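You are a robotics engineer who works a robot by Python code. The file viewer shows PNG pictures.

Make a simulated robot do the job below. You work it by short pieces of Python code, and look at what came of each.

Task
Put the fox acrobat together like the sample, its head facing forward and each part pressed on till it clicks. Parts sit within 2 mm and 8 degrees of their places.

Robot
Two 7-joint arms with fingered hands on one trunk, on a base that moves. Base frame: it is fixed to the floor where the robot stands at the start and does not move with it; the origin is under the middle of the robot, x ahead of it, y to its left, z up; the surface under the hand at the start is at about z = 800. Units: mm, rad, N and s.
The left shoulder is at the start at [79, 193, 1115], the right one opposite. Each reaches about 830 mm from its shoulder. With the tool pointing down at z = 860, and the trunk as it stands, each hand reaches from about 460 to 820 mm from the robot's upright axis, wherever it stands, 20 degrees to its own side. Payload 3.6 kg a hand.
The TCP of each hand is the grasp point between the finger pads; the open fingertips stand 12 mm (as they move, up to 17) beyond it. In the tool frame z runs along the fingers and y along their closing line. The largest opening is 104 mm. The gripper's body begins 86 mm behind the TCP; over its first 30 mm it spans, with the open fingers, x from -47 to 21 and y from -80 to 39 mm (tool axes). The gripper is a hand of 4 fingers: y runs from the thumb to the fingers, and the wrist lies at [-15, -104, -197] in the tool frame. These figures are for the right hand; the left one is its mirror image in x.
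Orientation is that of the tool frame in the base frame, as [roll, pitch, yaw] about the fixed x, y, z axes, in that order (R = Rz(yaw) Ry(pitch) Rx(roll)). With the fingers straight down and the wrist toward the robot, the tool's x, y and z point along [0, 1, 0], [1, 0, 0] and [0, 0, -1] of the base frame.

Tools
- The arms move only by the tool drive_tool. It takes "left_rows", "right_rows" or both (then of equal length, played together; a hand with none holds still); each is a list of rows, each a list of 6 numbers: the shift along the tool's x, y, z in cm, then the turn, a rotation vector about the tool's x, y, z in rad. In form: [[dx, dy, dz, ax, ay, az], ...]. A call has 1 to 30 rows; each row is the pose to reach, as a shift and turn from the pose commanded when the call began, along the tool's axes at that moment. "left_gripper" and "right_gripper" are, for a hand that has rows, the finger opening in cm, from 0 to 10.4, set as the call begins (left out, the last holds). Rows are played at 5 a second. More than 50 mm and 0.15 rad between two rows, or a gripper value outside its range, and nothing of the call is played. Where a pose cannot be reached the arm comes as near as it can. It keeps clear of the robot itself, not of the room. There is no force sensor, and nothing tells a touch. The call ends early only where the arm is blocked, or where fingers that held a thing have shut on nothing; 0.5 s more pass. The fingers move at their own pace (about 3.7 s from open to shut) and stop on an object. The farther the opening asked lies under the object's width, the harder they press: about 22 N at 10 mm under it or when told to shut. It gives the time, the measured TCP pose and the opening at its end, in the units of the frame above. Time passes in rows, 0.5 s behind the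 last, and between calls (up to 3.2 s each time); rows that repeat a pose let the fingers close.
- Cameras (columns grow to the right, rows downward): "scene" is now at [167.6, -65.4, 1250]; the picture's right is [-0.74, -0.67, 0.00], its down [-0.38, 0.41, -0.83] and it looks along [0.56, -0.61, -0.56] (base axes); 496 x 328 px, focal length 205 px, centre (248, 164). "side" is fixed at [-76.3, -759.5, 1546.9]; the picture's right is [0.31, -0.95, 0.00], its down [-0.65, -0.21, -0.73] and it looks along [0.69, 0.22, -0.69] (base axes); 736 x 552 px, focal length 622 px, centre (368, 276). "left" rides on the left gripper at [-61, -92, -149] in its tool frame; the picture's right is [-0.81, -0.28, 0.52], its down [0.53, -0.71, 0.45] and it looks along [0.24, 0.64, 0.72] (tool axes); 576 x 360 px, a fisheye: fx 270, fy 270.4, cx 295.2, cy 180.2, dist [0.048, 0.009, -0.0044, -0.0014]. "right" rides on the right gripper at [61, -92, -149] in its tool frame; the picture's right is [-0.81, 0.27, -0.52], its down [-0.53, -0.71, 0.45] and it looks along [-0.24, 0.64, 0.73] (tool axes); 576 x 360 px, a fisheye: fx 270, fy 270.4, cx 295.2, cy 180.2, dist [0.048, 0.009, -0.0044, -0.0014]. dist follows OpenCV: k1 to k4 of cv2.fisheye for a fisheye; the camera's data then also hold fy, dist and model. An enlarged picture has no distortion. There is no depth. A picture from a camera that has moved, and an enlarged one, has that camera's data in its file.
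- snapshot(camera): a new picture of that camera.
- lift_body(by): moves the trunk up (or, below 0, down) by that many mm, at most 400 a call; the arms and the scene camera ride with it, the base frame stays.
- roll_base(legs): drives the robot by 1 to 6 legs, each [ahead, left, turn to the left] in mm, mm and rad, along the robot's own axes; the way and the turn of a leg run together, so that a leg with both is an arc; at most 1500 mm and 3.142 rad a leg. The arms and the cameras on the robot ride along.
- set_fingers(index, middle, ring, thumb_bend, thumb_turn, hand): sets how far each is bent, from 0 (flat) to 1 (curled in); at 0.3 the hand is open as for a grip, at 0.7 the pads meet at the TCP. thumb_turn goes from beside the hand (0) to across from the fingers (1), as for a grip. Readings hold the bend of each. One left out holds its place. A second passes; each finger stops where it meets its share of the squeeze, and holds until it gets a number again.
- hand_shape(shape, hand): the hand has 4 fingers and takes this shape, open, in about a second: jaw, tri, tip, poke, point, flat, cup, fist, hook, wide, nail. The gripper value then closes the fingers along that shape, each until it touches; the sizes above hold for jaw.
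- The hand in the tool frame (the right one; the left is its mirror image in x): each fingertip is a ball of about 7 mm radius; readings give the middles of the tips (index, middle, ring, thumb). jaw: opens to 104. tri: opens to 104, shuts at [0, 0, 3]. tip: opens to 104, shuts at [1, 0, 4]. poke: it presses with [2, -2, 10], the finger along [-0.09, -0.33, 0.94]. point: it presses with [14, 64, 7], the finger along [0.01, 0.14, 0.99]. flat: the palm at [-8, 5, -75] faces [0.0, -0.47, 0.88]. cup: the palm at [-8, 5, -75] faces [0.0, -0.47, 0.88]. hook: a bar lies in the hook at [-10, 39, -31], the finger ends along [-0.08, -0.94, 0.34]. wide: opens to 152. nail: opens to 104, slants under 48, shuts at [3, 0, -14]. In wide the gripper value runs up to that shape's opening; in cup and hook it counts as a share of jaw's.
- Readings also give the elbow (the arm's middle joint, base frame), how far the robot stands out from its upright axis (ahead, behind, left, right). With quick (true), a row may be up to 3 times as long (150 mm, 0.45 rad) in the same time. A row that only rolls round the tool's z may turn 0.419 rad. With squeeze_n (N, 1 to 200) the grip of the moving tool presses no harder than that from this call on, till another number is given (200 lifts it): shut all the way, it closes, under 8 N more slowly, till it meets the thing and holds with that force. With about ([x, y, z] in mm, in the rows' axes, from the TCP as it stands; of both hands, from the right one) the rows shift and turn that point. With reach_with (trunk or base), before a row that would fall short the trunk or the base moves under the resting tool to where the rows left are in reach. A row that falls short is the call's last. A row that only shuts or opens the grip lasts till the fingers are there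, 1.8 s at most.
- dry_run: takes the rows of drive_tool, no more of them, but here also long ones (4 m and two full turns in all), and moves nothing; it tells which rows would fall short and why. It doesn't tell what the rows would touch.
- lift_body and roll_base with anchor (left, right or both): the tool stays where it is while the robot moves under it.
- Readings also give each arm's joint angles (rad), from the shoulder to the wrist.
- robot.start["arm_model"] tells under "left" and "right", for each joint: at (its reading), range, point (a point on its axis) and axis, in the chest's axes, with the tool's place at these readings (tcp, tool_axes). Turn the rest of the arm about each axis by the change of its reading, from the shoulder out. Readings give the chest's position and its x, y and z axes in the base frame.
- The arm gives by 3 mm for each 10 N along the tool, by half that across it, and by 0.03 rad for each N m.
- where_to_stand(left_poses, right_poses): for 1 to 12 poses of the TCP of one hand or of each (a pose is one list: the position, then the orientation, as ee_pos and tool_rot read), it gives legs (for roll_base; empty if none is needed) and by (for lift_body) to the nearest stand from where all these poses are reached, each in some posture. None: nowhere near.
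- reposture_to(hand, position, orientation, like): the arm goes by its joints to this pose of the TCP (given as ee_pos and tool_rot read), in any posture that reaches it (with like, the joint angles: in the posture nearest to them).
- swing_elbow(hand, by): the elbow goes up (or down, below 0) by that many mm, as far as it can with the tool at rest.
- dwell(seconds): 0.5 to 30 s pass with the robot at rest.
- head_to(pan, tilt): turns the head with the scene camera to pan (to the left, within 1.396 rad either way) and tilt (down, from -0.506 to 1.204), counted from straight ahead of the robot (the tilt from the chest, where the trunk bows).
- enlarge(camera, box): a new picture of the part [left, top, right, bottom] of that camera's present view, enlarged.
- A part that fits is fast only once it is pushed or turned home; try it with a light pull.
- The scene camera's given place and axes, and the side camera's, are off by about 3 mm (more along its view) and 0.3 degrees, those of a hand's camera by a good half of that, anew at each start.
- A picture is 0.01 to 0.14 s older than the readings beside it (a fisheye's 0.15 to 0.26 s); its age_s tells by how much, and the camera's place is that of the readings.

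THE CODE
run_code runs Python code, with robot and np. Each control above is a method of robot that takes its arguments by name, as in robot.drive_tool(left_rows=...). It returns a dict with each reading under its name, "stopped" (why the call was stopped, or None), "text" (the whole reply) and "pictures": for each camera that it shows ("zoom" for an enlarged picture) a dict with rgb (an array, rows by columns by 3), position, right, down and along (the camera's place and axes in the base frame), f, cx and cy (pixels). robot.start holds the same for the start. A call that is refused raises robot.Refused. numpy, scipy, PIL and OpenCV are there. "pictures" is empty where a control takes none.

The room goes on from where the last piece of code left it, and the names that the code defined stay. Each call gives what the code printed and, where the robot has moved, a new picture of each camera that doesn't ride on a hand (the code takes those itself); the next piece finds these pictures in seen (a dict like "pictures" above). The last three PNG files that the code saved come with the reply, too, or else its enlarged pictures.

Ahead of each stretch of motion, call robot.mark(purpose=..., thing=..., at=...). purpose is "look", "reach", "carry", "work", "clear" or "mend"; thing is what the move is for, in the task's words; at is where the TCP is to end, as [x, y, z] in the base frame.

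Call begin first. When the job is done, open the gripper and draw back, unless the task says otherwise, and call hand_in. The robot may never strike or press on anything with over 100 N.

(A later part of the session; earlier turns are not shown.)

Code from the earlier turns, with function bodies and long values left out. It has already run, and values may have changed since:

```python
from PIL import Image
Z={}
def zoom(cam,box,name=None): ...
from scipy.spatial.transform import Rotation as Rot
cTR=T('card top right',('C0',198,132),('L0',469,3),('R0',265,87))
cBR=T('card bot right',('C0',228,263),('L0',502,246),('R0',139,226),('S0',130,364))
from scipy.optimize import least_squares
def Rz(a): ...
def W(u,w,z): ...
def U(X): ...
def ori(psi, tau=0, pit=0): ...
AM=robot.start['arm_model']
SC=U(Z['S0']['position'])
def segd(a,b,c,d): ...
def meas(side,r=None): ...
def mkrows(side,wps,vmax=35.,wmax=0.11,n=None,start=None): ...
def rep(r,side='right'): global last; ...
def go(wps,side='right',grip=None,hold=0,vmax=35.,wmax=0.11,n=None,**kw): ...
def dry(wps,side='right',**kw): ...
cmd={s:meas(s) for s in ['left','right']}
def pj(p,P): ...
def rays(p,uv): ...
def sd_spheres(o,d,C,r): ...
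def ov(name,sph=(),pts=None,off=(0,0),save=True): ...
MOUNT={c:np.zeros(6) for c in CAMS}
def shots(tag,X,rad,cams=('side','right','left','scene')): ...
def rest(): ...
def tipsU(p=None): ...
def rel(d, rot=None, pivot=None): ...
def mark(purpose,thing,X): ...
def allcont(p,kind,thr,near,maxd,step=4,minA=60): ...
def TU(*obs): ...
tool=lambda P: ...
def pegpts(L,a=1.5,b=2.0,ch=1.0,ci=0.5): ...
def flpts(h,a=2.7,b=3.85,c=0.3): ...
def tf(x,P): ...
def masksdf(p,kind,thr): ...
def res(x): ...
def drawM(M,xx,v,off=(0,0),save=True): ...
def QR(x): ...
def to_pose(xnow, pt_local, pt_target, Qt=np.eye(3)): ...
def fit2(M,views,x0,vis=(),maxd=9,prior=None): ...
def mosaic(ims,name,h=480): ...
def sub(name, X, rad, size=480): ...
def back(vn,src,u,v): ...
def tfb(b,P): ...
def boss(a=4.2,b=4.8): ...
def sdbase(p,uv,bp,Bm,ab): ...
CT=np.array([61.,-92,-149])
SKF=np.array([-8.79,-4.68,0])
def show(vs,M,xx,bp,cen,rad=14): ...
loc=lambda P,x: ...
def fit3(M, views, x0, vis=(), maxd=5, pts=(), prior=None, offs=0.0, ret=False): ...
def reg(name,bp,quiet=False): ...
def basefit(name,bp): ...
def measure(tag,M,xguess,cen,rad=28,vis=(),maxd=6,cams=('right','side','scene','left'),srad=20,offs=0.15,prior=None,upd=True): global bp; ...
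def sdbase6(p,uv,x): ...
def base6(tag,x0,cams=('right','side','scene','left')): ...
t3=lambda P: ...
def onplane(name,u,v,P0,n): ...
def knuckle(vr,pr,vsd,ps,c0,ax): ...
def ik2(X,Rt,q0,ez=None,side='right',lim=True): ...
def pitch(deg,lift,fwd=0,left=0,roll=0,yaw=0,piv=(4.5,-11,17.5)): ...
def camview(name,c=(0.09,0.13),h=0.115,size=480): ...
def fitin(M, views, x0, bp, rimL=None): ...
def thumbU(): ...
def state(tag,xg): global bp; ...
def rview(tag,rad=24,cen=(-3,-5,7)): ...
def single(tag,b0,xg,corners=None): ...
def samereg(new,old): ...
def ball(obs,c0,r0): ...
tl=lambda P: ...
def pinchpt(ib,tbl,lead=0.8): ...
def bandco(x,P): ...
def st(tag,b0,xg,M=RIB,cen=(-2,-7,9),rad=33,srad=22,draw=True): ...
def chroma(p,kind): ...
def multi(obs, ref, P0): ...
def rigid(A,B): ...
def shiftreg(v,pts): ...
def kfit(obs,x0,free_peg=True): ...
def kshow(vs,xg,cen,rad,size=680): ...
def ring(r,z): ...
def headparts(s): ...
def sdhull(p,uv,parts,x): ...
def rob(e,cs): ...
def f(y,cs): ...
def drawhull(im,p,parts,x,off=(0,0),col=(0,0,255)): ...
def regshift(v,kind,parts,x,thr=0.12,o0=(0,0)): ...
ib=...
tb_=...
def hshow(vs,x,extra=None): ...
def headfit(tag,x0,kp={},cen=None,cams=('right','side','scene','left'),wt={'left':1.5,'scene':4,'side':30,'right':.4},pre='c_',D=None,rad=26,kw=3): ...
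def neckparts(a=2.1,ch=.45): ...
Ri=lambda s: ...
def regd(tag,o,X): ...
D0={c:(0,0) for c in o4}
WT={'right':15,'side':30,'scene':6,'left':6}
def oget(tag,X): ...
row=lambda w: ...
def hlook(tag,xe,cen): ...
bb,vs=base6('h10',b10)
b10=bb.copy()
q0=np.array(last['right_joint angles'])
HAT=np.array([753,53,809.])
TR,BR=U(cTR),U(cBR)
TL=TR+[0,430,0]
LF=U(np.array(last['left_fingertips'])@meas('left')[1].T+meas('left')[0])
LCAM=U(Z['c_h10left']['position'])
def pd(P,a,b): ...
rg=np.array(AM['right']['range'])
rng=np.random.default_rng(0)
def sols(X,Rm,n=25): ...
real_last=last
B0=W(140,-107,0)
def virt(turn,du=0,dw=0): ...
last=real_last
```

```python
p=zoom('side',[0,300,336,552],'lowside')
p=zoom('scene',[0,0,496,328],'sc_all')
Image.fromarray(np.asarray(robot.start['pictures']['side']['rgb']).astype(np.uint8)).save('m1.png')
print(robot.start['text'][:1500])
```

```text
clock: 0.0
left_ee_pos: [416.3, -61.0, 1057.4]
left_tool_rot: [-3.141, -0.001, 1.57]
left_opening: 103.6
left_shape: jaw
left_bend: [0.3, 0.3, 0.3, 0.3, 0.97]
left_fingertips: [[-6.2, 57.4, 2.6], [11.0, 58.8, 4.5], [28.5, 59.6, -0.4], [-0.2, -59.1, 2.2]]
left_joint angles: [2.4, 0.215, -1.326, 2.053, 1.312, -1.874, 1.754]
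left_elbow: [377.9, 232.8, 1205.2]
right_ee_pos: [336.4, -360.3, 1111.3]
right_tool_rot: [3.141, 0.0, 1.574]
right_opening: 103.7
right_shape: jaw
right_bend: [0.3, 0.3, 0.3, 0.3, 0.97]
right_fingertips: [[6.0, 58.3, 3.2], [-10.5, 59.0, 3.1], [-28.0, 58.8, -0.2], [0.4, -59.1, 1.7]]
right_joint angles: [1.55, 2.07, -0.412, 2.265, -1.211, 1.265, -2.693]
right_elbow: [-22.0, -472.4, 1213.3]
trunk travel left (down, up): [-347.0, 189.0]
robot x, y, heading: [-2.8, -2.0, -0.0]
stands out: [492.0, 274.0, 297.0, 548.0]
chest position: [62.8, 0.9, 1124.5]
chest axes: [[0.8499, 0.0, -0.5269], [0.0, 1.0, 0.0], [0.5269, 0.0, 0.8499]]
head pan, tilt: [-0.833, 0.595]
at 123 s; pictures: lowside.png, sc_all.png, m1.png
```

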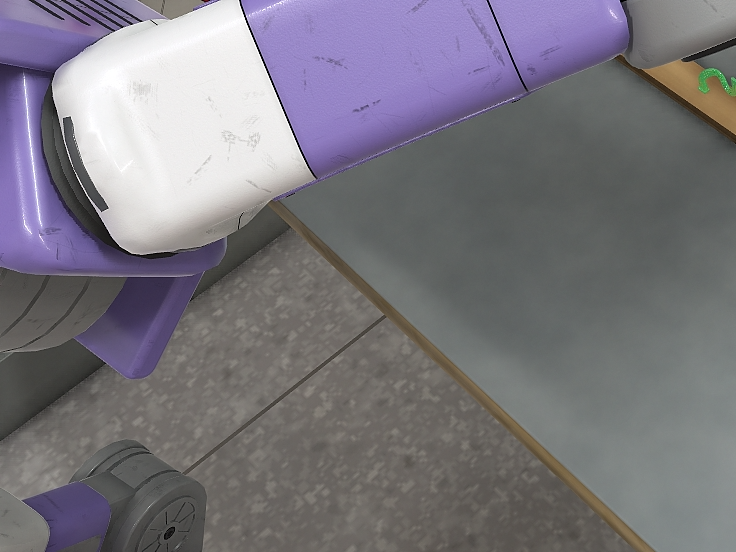

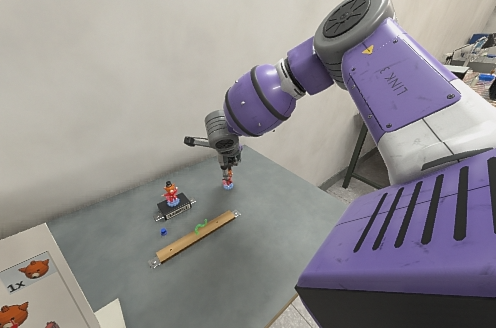

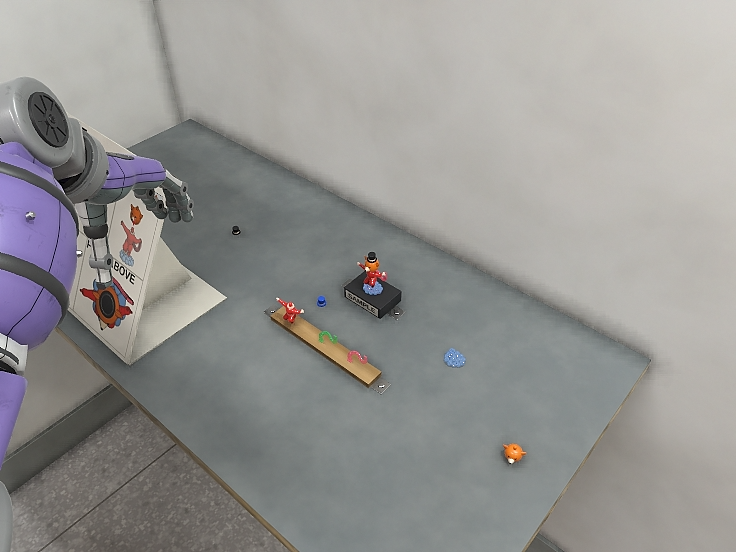

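```python
print(last['robot x, y, heading'],last['head pan, tilt'])
ps=robot.snapshot(camera='side')['pictures']['side']
o,d=rays(ps,[(75,545),(150,415),(62,470)]); print([ (o+d[i]*(z-o[2])/d[i][2]).round() for i,z in enumerate((100,801,950))])
HP_=np.array([764.5,-435,877.])
for turn in (17,20):
  last,Q=virt(turn)
  Rm=ori(58,0,-1); X=W(*HAT)-Rm@np.array([0,0,3.6]); qh,e,P=ik2(X,Rm,np.array([-0.8,2.5,0.85,1.55,-1.8,0.4,-2.5])); print(qh,e,P[3],round(segd(P[3],P[5],TR,BR)))
  for psi in (-48,-30,-15,0):
    Rp=ori(psi,0,-1); Xp=W(*HP_)-Rp@np.array([0,0,3.6]); q=qh.copy()
    for s in np.linspace(0,1,9): q,e,P=ik2(X*(1-s)+Xp*s+W(0,0,100*np.sin(np.pi*s)),ori(58+(psi-58)*s,0,-1),q)
    print('  ',psi,q.round(2),round(e,1),'el',P[3].round(),'wr',P[5].round(),'view',round(min(segd(P[3],P[5],SC,HP_),segd(P[1],P[3],SC,HP_))),round(segd(P[5],U(Xp-Rp[:,2]*70),SC,HP_)))
last=real_last
```

```text
[88.2, -152.8, -0.26] [-0.833, 0.595]
[array([251., 192., 100.]), array([ 404., -169.,  801.]), array([ 267., -268.,  950.])]
[-0.8   2.55  0.88  1.53 -1.73  0.39 -2.59] 0.011772139597596593 [ 603.49 -273.22 1154.23] 106
   -48 [-0.33  1.52  0.79  1.86 -2.3   1.47 -1.56] 0.0 el [ 440. -523. 1102.] wr [ 681. -365. 1076.] view 88 50
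   -30 [-0.3   1.38  0.84  1.89 -2.31  1.32 -1.94] 0.0 el [ 410. -535. 1075.] wr [ 664. -394. 1076.] view 83 49
   -15 [-0.27  1.3   0.87  1.87 -2.23  1.19 -2.29] 0.0 el [ 392. -539. 1058.] wr [ 656. -422. 1076.] view 70 49
   0 [-0.26  1.25  0.9   1.81 -2.05  1.08 -2.67] 0.0 el [ 383. -540. 1049.] wr [ 657. -450. 1076.] view 51 49
[-0.78  2.47  0.85  1.59 -1.79  0.39 -2.53] 0.0022909035636811586 [ 609.3  -273.96 1157.1 ] 107
   -48 [-0.31  1.4   0.84  1.87 -2.35  1.53 -1.63] 0.0 el [ 436. -519. 1079.] wr [ 681. -365. 1076.] view 92 50
   -30 [-0.29  1.27  0.9   1.9  -2.34  1.37 -2.01] 0.0 el [ 407. -527. 1054.] wr [ 664. -394. 1076.] view 86 49
   -15 [-0.28  1.19  0.95  1.88 -2.25  1.23 -2.35] 0.0 el [ 390. -529. 1039.] wr [ 656. -422. 1076.] view 73 49
   0 [-0.26  1.15  0.98  1.82 -2.07  1.13 -2.73] 0.0 el [ 382. -530. 1032.] wr [ 657. -450. 1076.] view 52 49
at 123 s; pictures: none, as the robot has not moved
```

```python
up=rel([0,0,115])
dry([up])
mark('clear','head',up[0])
r=go([up],vmax=30)
shots('f0',[766,-432,842],50)
bb,vs=base6('f0',b10)
ims=[Z[sub(v,[765,-433,843],45,680)]['rgb'] for v in vs]
mosaic(ims[:2],'m1.png',680); mosaic(ims[2:],'m2.png',680)
```

```text
5 rows: every row is in reach
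right fingertips at the last pose, as now bent (base frame): [[547.0, -717.0, 972.0], [529.0, -695.0, 1025.0], [513.0, -698.0, 1032.0], [531.0, -673.0, 973.0]]
t 124.5 stopped None right tcp [ 764.05 -436.06  975.  ] cmd [ 765.79 -436.57  975.85] rot err deg [-0.07 -0.16  0.31] open 32.2
  tips [[-0.1, 23.1, 3.8], [-9.4, -4.4, -47.1], [-24.7, -7.4, -55.8], [-0.4, -24.0, 3.2]] bend [0.57, 0.93, 0.95, 0.57, 1.0] q [-0.105, 2.327, 0.387, 1.674, -1.712, 1.087, -1.475] elbow [ 432.72 -481.37 1276.  ]
   right 358 0.37
   side 257 0.75
   scene 163 0.56
   left 221 0.59
base6 [ 773.4  -425.66  811.55    0.21   -0.34    0.12   -1.6     1.22    0.     -0.      0.05    0.04    0.45    0.61]
at 124 s; pictures: scene, side, f0scene.png, m1.png, m2.png
```

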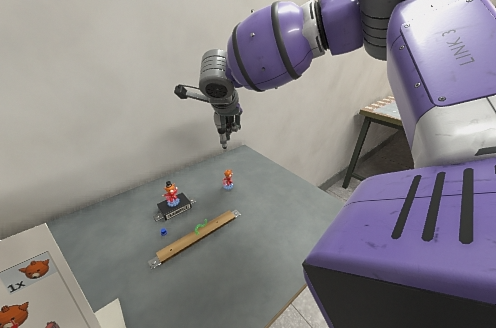

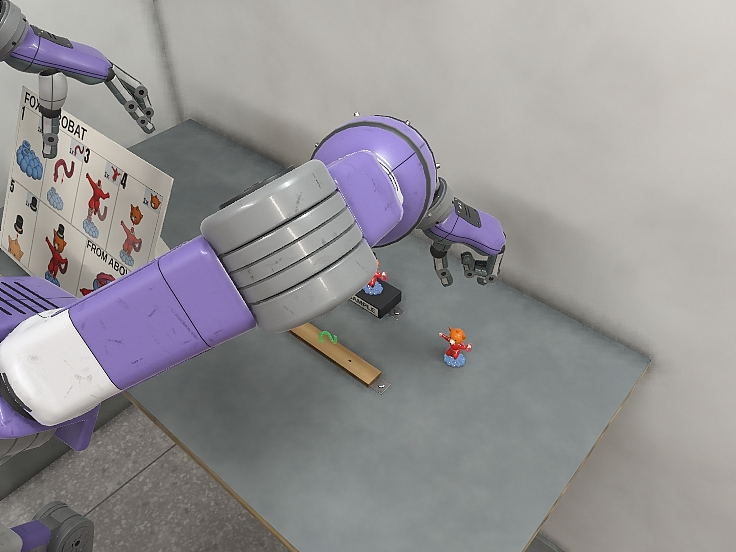

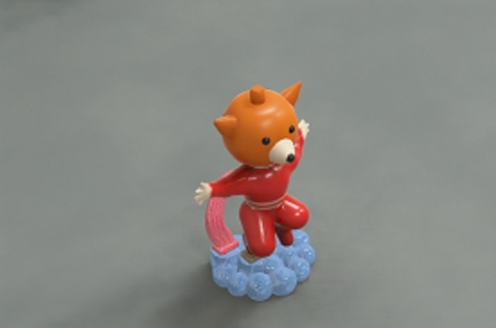

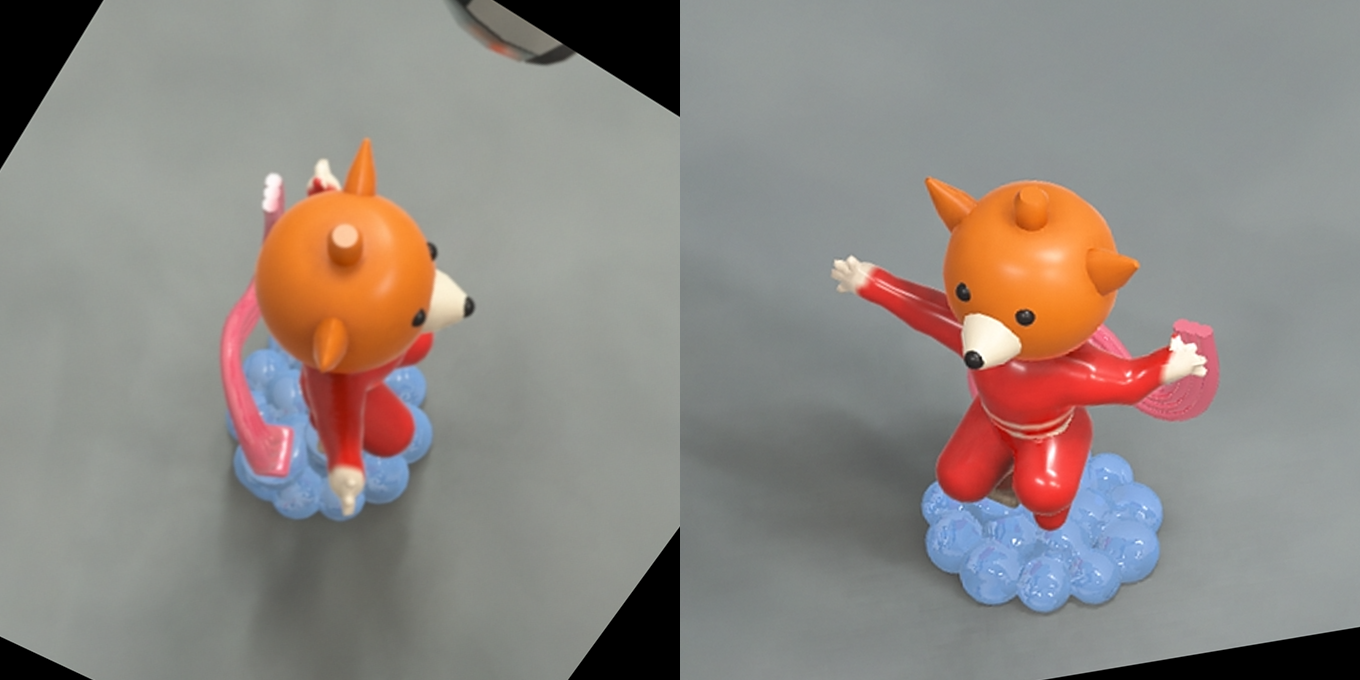

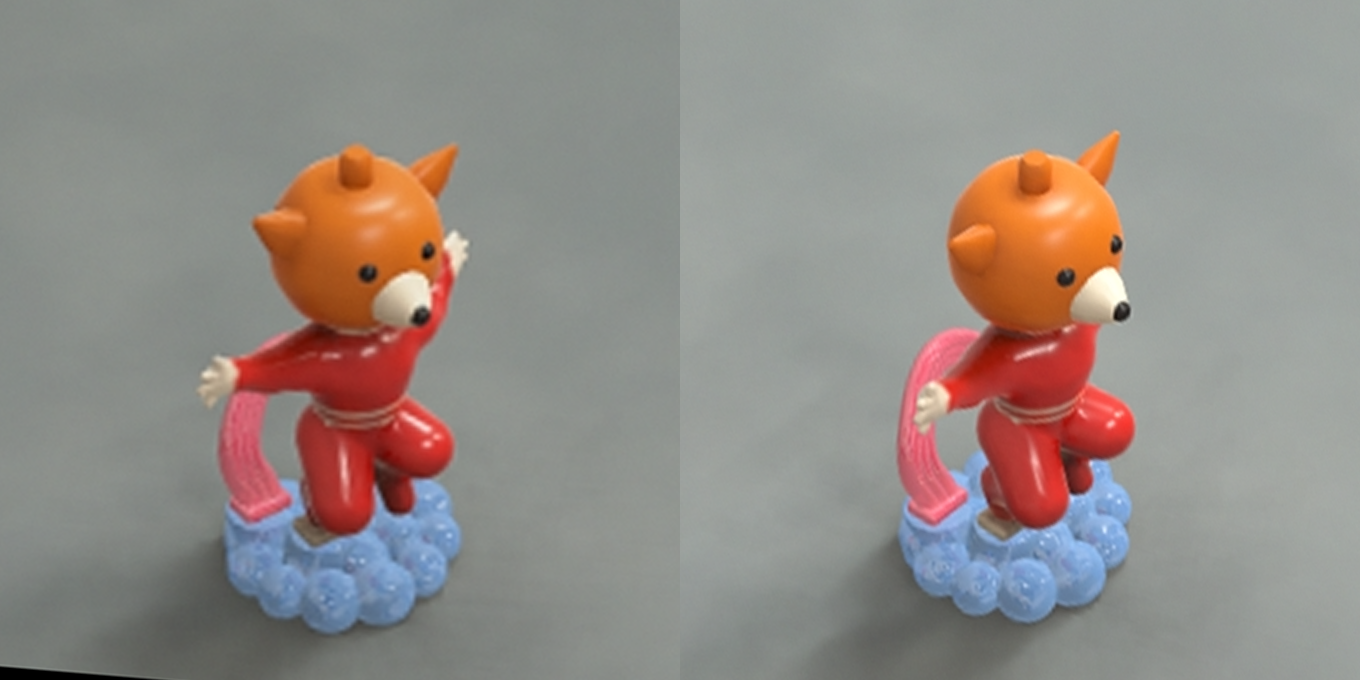

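```python
bF=bb.copy()
cenF=np.array([764.5,-435,859.])
shots('f1',cenF,28); regd('f1',oget('f0',b10[:3]),cenF)
def conv(src,dst,uv,X):
    o,d=rays(Z[src],[uv]); return tuple(pj(Z[dst],o+d[0]*np.linalg.norm(X-o)))
k0={'right':dict(peg=(344,236),earL=(366,141),earR=(323,368),eR=(419,317),nose=(467,307)),
'side':dict(peg=(352,197),earR=(250,181),earL=(455,266),eR=(284,292),eL=(345,317),nose=(294,359)),
'scene':dict(peg=(356,153),earL=(456,148),earR=(256,223),eR=(367,273),eL=(427,250),nose=(420,316)),
'left':dict(peg=(355,158),earL=(436,134),earR=(272,243),eR=(386,277),eL=(435,244),nose=(441,311))}
kp={}
for c in k0:
    n=sub('r_f1'+c,cenF,22,680); kp[c]={k:conv('v_r_f0'+c,n,uv,cenF) for k,uv in k0[c].items()}
xF,hv=headfit('f1',np.r_[764.6,-435.1,858.4,0,0,0],kp,cen=cenF,rad=22,pre='r_',D=D0,wt=WT,kw=1.5)
print('head rel front socket',Rz(np.radians(bF[5])).T@(xF[:3]-tf(bF,SKF)))
hshow(hv,xF)
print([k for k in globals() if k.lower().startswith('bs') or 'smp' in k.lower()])
```

```text
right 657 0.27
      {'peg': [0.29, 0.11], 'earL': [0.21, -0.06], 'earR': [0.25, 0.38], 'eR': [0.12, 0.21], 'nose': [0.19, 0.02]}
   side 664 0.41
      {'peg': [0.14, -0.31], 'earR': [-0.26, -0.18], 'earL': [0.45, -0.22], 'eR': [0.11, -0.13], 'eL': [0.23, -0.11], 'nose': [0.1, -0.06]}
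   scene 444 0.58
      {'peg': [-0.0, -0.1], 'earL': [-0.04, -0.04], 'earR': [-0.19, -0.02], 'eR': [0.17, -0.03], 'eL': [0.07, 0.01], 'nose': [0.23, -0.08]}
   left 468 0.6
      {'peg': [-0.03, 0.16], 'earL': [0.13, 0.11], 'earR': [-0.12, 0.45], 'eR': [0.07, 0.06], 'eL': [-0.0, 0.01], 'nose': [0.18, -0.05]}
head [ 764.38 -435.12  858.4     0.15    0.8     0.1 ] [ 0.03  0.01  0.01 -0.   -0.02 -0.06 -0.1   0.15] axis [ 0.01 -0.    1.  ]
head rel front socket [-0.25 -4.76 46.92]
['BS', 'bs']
at 124 s; pictures: f1scene.png, m1.png, m2.png
```

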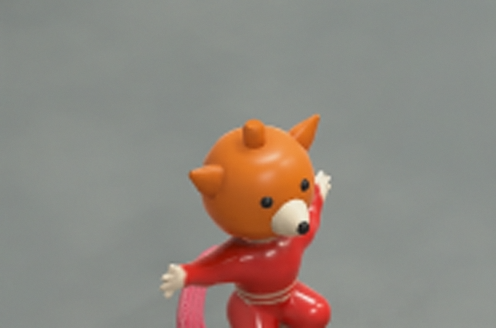

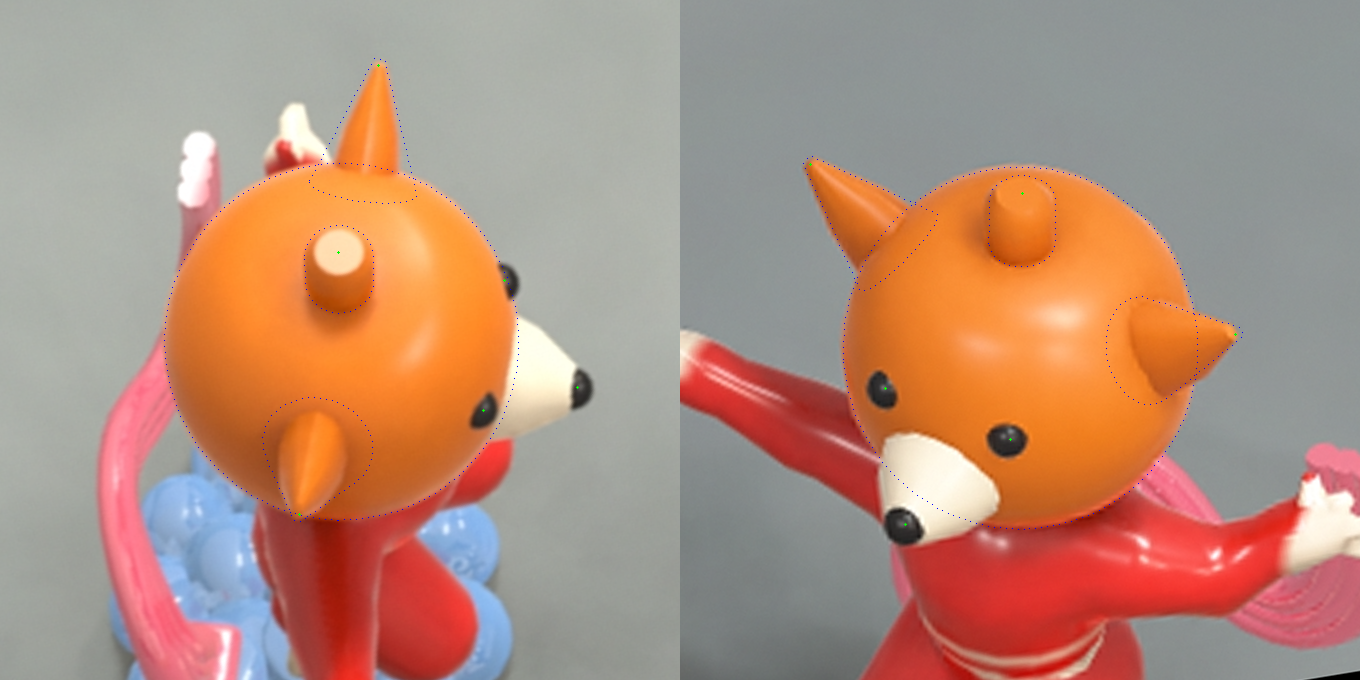

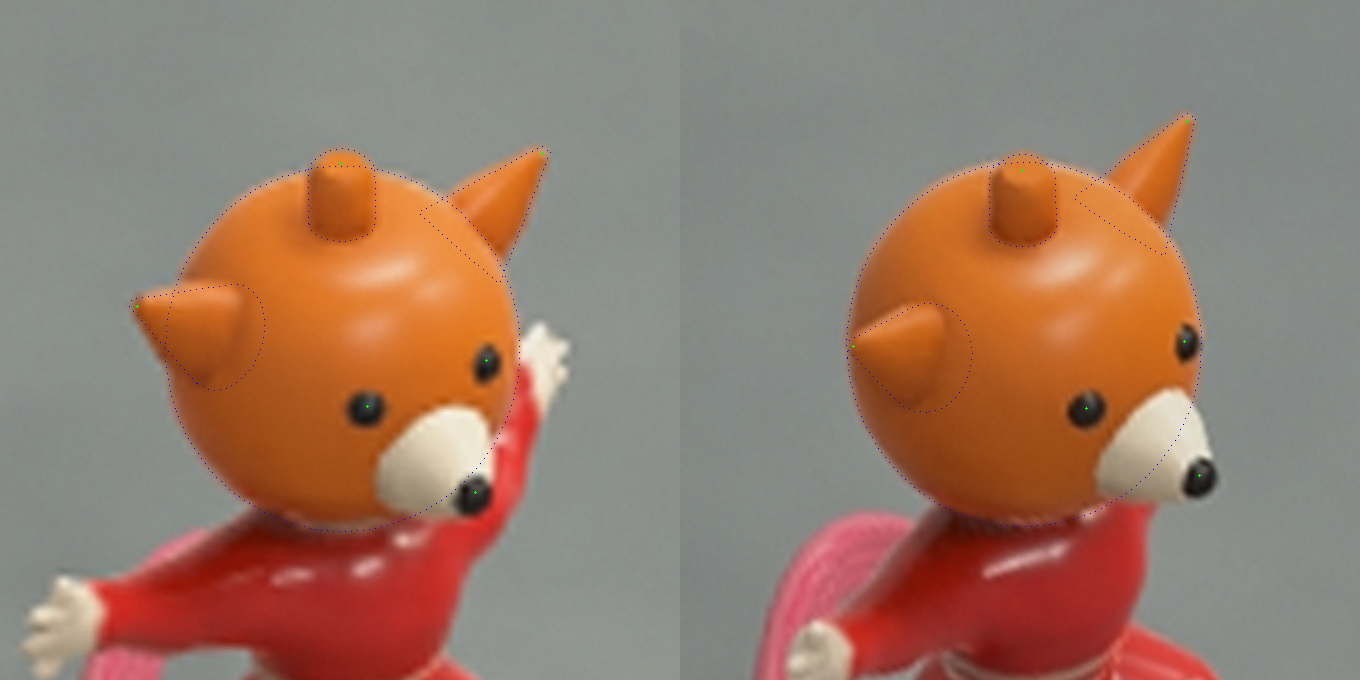

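```python
mark('reach','black hat',W(753,53,812))
r=robot.roll_base(legs=[[0,0,0.33]])
last=r; cmd['right']=meas('right',r); cmd['left']=meas('left',r)
rep(r); print(r['robot x, y, heading'],U(meas('left')[0]),U(r['left_elbow']))
print(U(rest()[0]))
```

```text
t 126.0 stopped None right tcp [ 837.13 -216.63  975.3 ] cmd [ 837.13 -216.63  975.3 ] rot err deg [0. 0. 0.] open 32.2
  tips [[-0.1, 23.1, 3.8], [-9.4, -4.4, -47.1], [-24.7, -7.4, -55.8], [-0.4, -24.0, 3.2]] bend [0.57, 0.93, 0.95, 0.57, 1.0] q [-0.105, 2.327, 0.387, 1.676, -1.712, 1.089, -1.475] elbow [ 538.15 -366.97 1275.6 ]
[90.7, -148.6, 0.07] [ 478.27   80.04 1148.3 ] [ 282.22  340.5  1236.8 ]
[ 837.59 -217.    974.98]
at 126 s; pictures: scene, side
```

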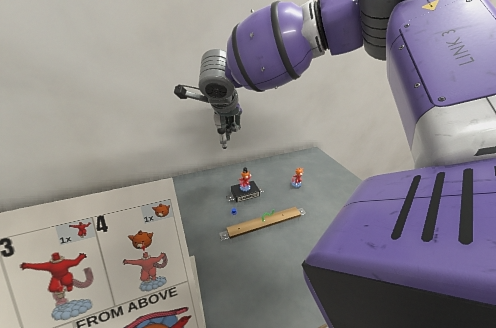

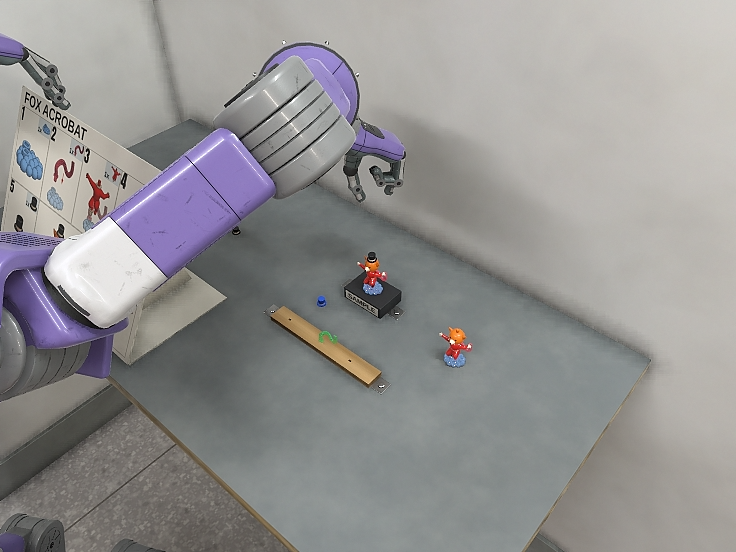

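```python
HATP=[np.vstack([ring(5.65,1.4),ring(6.05,11.9),ring(5.7,12.3)]),np.vstack([ring(8.0,0),ring(8.0,1.4)])]
p=Z['v_c_t0side']
pts=np.array([(172,205),(200,150),(260,117),(320,109),(390,120),(445,155),(468,208),(464,290),(490,345),(516,400),(512,455),(460,510),(390,536),(320,541),(240,531),(165,492),(132,440),(130,395),(155,345),(178,290)],float)
def f(y): 
    P=[np.vstack([ring(y[2],1.4),ring(y[3],y[5]-.4),ring(y[3]-.35,y[5])]),np.vstack([ring(y[4],0),ring(y[4],1.4)])]
    return np.r_[sdhull(p,pts,P,np.r_[y[:2],801.3,0,0,0]),0.3*(y[2]-5.65)]
s=least_squares(f,[753,53,5.65,6.05,8,12.3]); print(s.x,np.std(s.fun)); y=s.x
HATP=[np.vstack([ring(y[2],1.4),ring(y[3],y[5]-.4),ring(y[3]-.35,y[5])]),np.vstack([ring(y[4],0),ring(y[4],1.4)])]; xt=np.r_[y[:2],801.3,0,0,0]
Rt_=ori(58,0,-1.5); Xt=W(*(xt[:3]+[0,0,8.6]-[-2,1,1.7]))-Rt_@np.array([0.3,0,3.6])
X0,Rc=cmd['right']
wp=[(W(812,-50,935),ori(22,0,-1)),(Xt+W(3,-5,55),Rt_)]
rows=mkrows('right',wp,35,0.14); q=np.array(last['right_joint angles'])
for r_ in rows:
    Xi=X0+Rc@(np.array(r_[:3])*10); Ri_=Rc@Rot.from_rotvec(r_[3:]).as_matrix(); q,e,P=ik2(Xi,Ri_,q); cam=U(Xi+Ri_@CT)
    print(U(Xi).round(),q.round(2),round(e,1),'el',P[3].round(),'card',round(min(segd(P[3],P[5],TR,BR),segd(P[1],P[3],TR,BR))),'cam',round(min(pd(cam,TR,TL),pd(cam,TR,BR))))
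q,e,P=ik2(Xt,Rt_,q); print(q,e,P[3],segd(P[3],P[5],TR,BR))
print(robot.dry_run(right_rows=rows+[[float(v) for v in np.r_[Rc.T@(Xt-X0)/10,Rot.from_matrix(Rc.T@Rt_).as_rotvec()]]])['text'])
```

```text
[753.27  54.72   5.65   6.08   7.93  12.08] 0.07439804144627338
[ 837. -213.  975.] [-0.1   2.33  0.39  1.68 -1.72  1.08 -1.48] 0.0 el [ 538. -367. 1274.] card 216 cam 213
[ 837. -203.  974.] [-0.11  2.33  0.4   1.69 -1.72  1.06 -1.5 ] 0.0 el [ 539. -365. 1274.] card 212 cam 207
[ 836. -188.  972.] [-0.13  2.34  0.42  1.7  -1.73  1.02 -1.54] 0.0 el [ 541. -361. 1274.] card 205 cam 197
[ 834. -169.  969.] [-0.15  2.35  0.44  1.71 -1.74  0.98 -1.59] 0.0 el [ 544. -356. 1273.] card 197 cam 185
[ 832. -147.  965.] [-0.17  2.37  0.46  1.71 -1.75  0.92 -1.64] 0.0 el [ 548. -350. 1271.] card 187 cam 172
[ 828. -123.  959.] [-0.2   2.38  0.49  1.72 -1.76  0.86 -1.71] 0.0 el [ 552. -343. 1269.] card 178 cam 158
[824. -99. 952.] [-0.24  2.4   0.52  1.72 -1.77  0.79 -1.79] 0.0 el [ 557. -336. 1266.] card 168 cam 145
[818. -75. 944.] [-0.27  2.42  0.54  1.71 -1.77  0.72 -1.88] 0.0 el [ 562. -327. 1261.] card 160 cam 132
[812. -52. 936.] [-0.32  2.44  0.57  1.7  -1.75  0.65 -1.99] 0.0 el [ 568. -319. 1256.] card 153 cam 121
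[806. -30. 926.] [-0.36  2.46  0.6   1.68 -1.72  0.58 -2.1 ] 0.0 el [ 573. -310. 1249.] card 147 cam 111
[797. -10. 915.] [-0.4   2.47  0.62  1.67 -1.69  0.52 -2.21] 0.0 el [ 579. -302. 1242.] card 139 cam 102
[788.   7. 903.] [-0.45  2.49  0.65  1.65 -1.66  0.47 -2.32] 0.0 el [ 584. -295. 1234.] card 132 cam 95
[779.  21. 892.] [-0.49  2.5   0.67  1.64 -1.62  0.43 -2.43] 0.0 el [ 588. -288. 1226.] card 126 cam 91
[771.  33. 882.] [-0.53  2.51  0.7   1.63 -1.58  0.4  -2.53] 0.0 el [ 592. -283. 1217.] card 120 cam 90
[764.  41. 874.] [-0.57  2.52  0.72  1.62 -1.55  0.38 -2.61] 0.0 el [ 595. -279. 1210.] card 116 cam 90
[760.  47. 869.] [-0.59  2.52  0.73  1.61 -1.53  0.37 -2.67] 0.0 el [ 597. -277. 1205.] card 114 cam 90
[758.  48. 867.] [-0.6   2.52  0.74  1.61 -1.52  0.37 -2.69] 0.0 el [ 597. -276. 1204.] card 113 cam 91
[-0.73  2.56  0.74  1.56 -1.74  0.3  -2.5 ] 0.03528509871378121 [ 606.27 -261.51 1171.1 ] 105.69248922055532
every row is in reach
right fingertips at the last pose, as now bent (base frame): [[738.0, -228.0, 808.0], [720.0, -251.0, 859.0], [726.0, -266.0, 868.0], [699.0, -255.0, 808.0]]
at 126 s; pictures: scene, side
```

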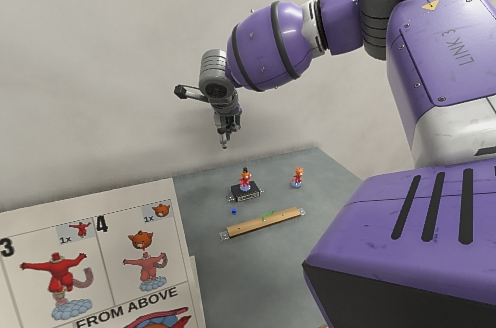

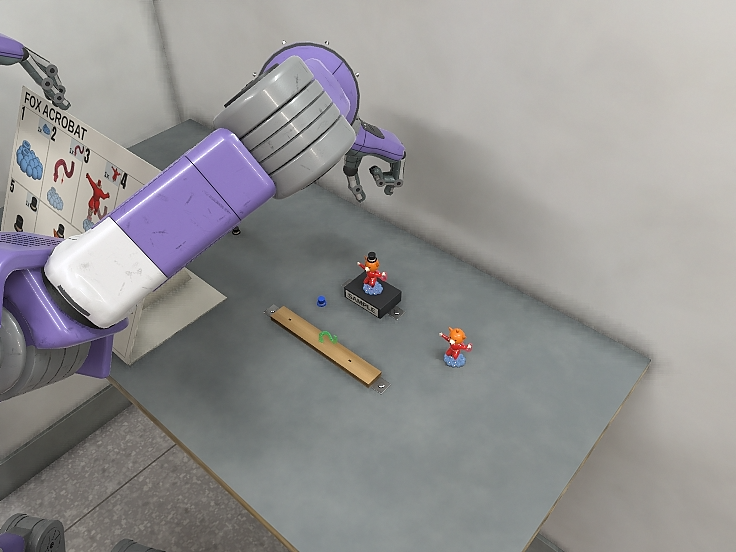

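```python
mark('reach','black hat',Xt)
r=go(wp,grip=2.6,hold=2,vmax=35,wmax=0.14)
shots('t1',xt[:3]+[0,0,6],30,cams=('right','side'))
ims=[]
for c in ('right','side'):
    n=sub('c_t1'+c,xt[:3]+[0,0,6],20,680); ims.append(drawhull(Z[n]['rgb'].copy(),Z[n],HATP,xt,col=(255,255,0)))
mosaic(ims,'m1.png',680)
Image.fromarray(np.asarray(robot.snapshot(camera='right')['pictures']['right']['rgb']).astype(np.uint8)).save('m2.png')
```

```text
t 129.9 stopped None right tcp [758.49  49.59 867.8 ] cmd [758.48  48.48 866.8 ] rot err deg [-0.25  0.09  0.02] open 25.4
  tips [[0.2, 20.1, 4.7], [-9.4, -4.4, -47.1], [-24.7, -7.4, -55.8], [0.1, -21.1, 3.4]] bend [0.6, 0.93, 0.95, 0.61, 1.0] q [-0.712, 2.445, 0.937, 1.597, -1.623, 0.508, -2.702] elbow [ 604.53 -294.06 1174.4 ]
at 130 s; pictures: scene, side, t1side.png, m1.png, m2.png
```

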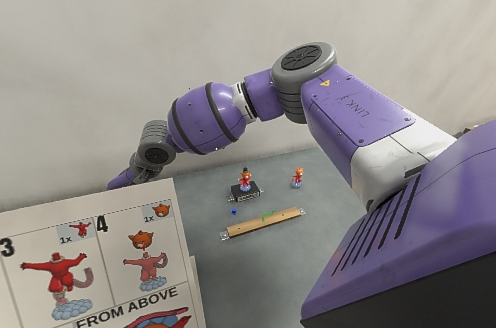

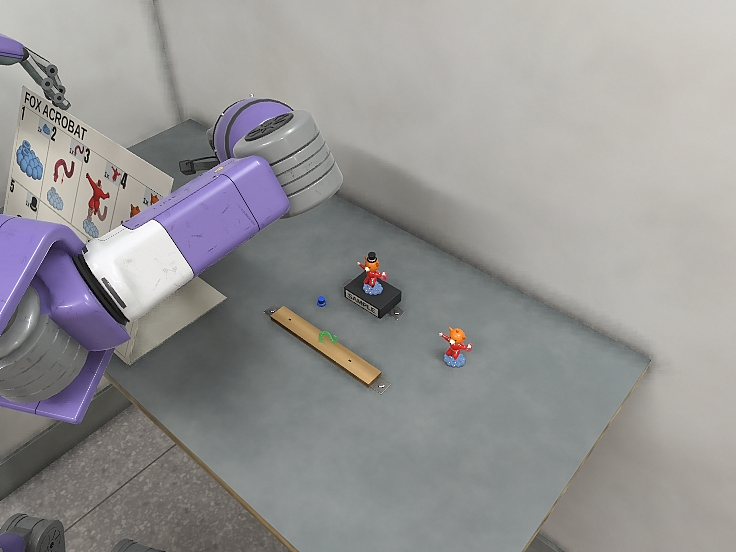

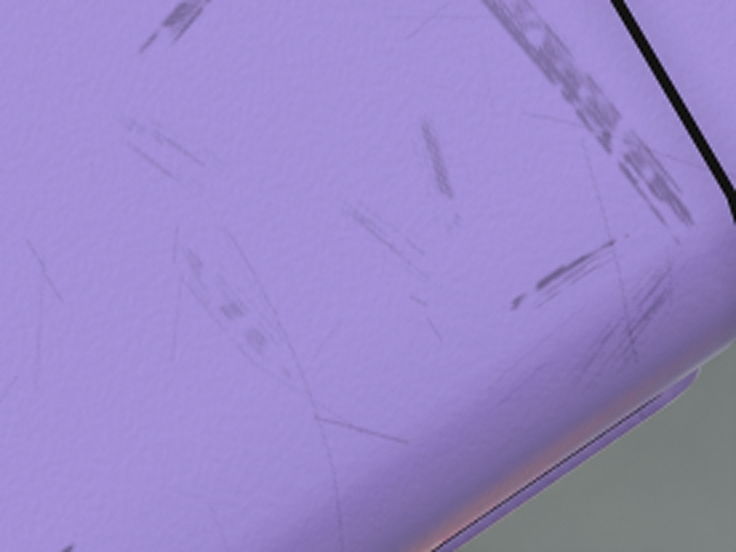

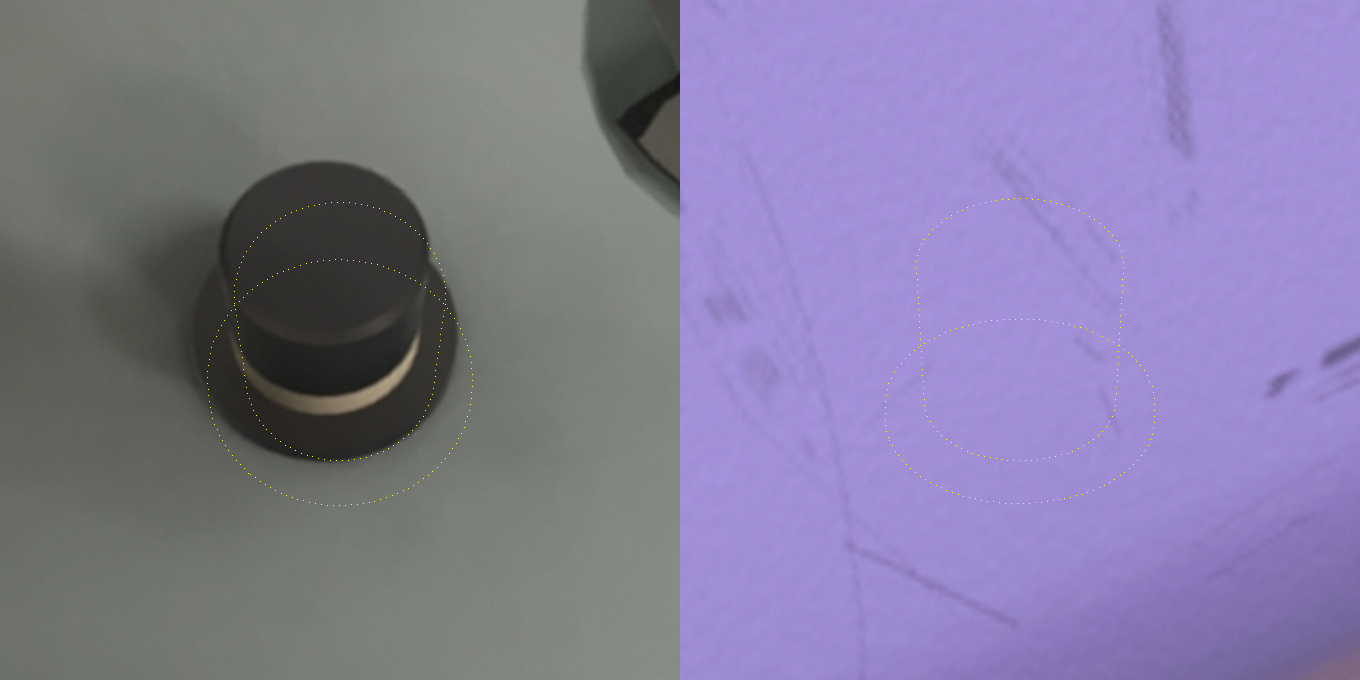

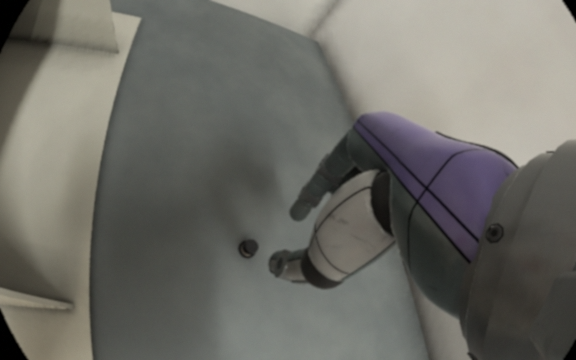

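```python
c1=U(Z['c_h1right']['position']); c2=U(Z['c_h2right']['position'])
print('h1',np.linalg.norm(np.array([704.6,-601.66,825.67])-c1),np.linalg.norm(np.array([659.68,-575.95,826.41])-c1),'nominal',np.linalg.norm(np.array([0.3,25.4,3.5])-CT),np.linalg.norm(np.array([0,-26.4,3.1])-CT))
print('h2',np.linalg.norm(ib[:3]-c2),np.linalg.norm(tb_[:3]-c2),'nominal',np.linalg.norm(np.array([0.3,21.4,3.5])-CT),np.linalg.norm(np.array([0,-22.4,3.1])-CT))
T=tipsU(); print(T,CT)
cen_t=(T[0]+T[3])/2+[-3,5,-15]
shots('t1w',cen_t,50,cams=('right',))
n=sub('c_t1wright',cen_t,36,1000)
Image.fromarray(ov(n,[(T[0],6.9),(T[3],7.9)],save=False)).save('m1.png')
```

```text
h1 196.28918978476165 171.58356927250279 nominal 201.80064420115215 176.51846928862713
h2 194.58637588577665 173.35676810030037 nominal 199.50012531324387 178.04373058324745
[[770.25  67.43 862.58]
 [764.77  40.6  913.82]
 [776.06  29.81 922.47]
 [748.55  32.38 862.94]] [  61.  -92. -149.]
at 130 s; pictures: t1wright.png, m1.png
```

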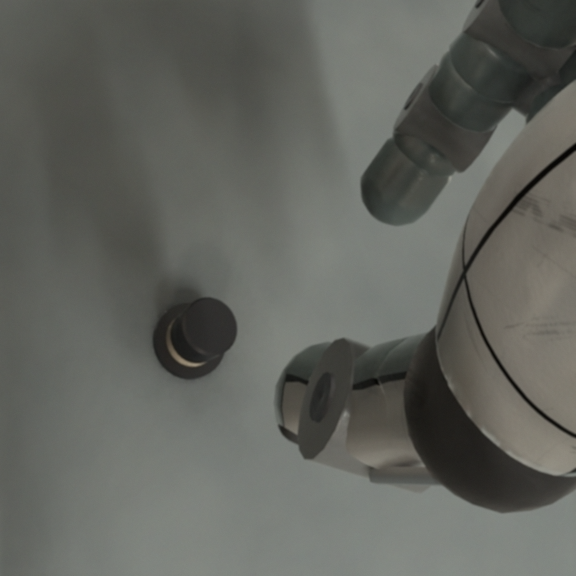

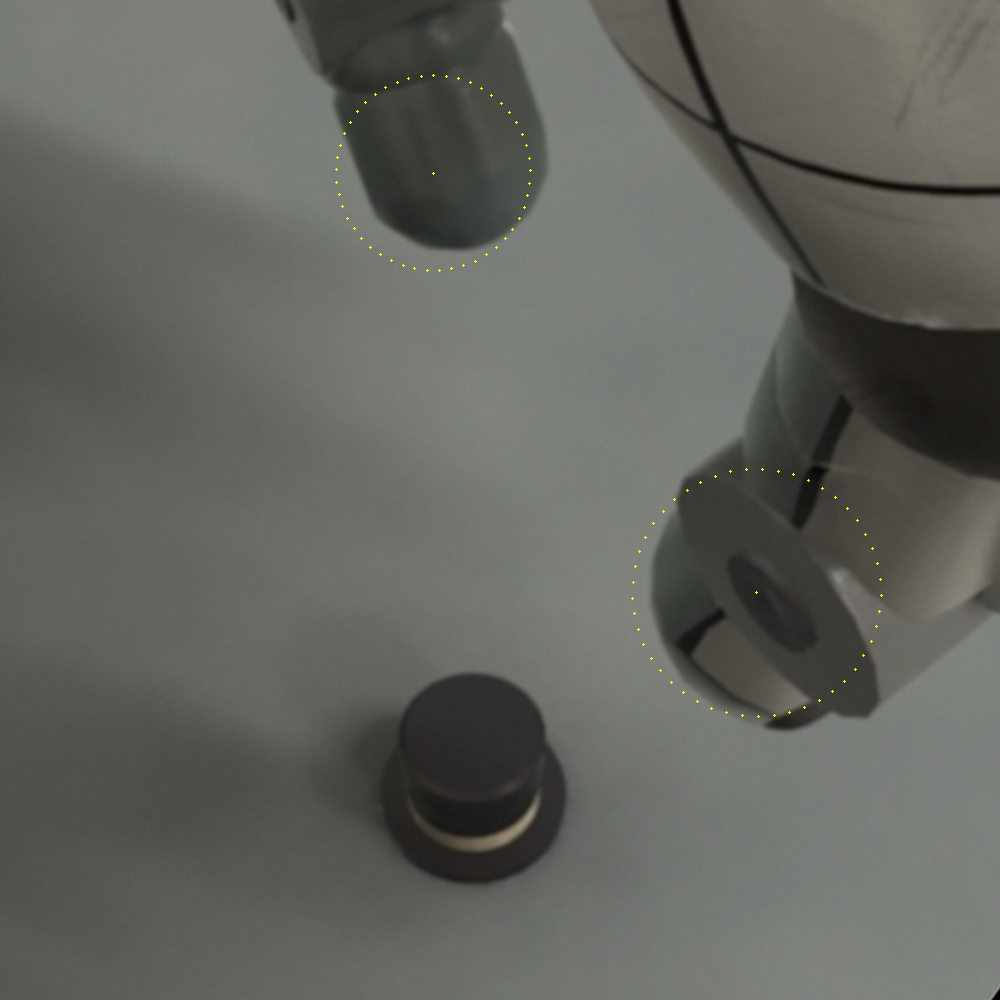

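```python
print(MOUNT['right'], U(Z['c_t1right']['position'])-U(Z['t1right']['position']))
def ballz(v,pts,c0,r0):
    oo,d=rays(Z[v],pts); s=least_squares(lambda y:np.r_[sd_spheres(oo,d,np.r_[y[:2],c0[2]][None],y[2]),0.5*(y[2]-r0)],np.r_[c0[:2],r0]); print(s.x,np.std(s.fun).round(2)); return np.r_[s.x[:2],c0[2],s.x[2]]
ibt=ballz(n,[(358,165),(378,215),(415,242),(455,249),(500,238),(535,205),(547,160)],T[0]+[0,0,.9],6.9)
tbt=ballz(n,[(651,585),(660,635),(695,690),(750,722),(662,535)],T[3],8.1)
hp=np.array([(221,245),(245,192),(285,168),(325,161),(370,170),(410,202),(429,250),(447,287),(457,335),(445,392),(400,441),(325,462),(255,444),(207,395),(193,340),(203,290)],float)
for zz in (800.5,None):
    s=least_squares(lambda y:sdhull(Z['v_c_t1right'],hp,HATP,np.r_[y[:2],zz or y[2],0,0,0]),xt[:3]); print(s.x,np.std(s.fun).round(2))
    if zz: xt1=np.r_[s.x[:2],zz,0,0,0]
pp=pinchpt(ibt,tbt,0); print(pp,xt1[:3]+[0,0,8.6]-pp)
```

```text
[-0.54 -1.2   3.44  0.2   1.46 -0.62] [ 1.37  2.64 -2.16]
[771.77  66.69   6.79] 0.05
[749.36  30.9    8.41] 0.1
[755.73  57.05 801.3 ] 0.05
[755.5   56.93 800.97] 0.05
[760.83  49.21 863.51] [ -5.1    7.84 -54.41]
at 130 s; pictures: none, as the robot has not moved
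```

```python
tgt=rel([-5.1,7.84,-54.4+10])
mark('reach','black hat',tgt[0]+W(0,0,-10))
r=go([tgt],hold=2,n=5,grip=2.2)
T=tipsU(); print(T)
cen_t=(T[0]+T[3])/2+[0,0,-3]
shots('t2',cen_t,40,cams=('right',))
n=sub('c_t2right',cen_t,27,1000)
Image.fromarray(drawhull(ov(n,[(T[0],6.9),(T[3],7.9)],save=False),Z[n],HATP,xt1,col=(0,255,255))).save('m1.png')
```

```text
t 131.4 stopped None right tcp [753.93  56.36 822.9 ] cmd [753.38  56.32 822.4 ] rot err deg [-0.25  0.09 -0.04] open 19.0
  tips [[0.1, 17.5, 2.8], [-9.4, -4.4, -47.1], [-24.5, -6.5, -54.9], [0.2, -18.8, 3.3]] bend [0.61, 0.93, 0.95, 0.62, 1.0] q [-0.787, 2.496, 0.894, 1.569, -1.758, 0.424, -2.571] elbow [ 603.17 -274.16 1157.3 ]
[[762.4   72.5  820.12]
 [758.26  48.03 869.55]
 [769.87  38.14 877.34]
 [743.17  41.73 818.83]]
at 131 s; pictures: scene, side, t2right.png, m1.png
```

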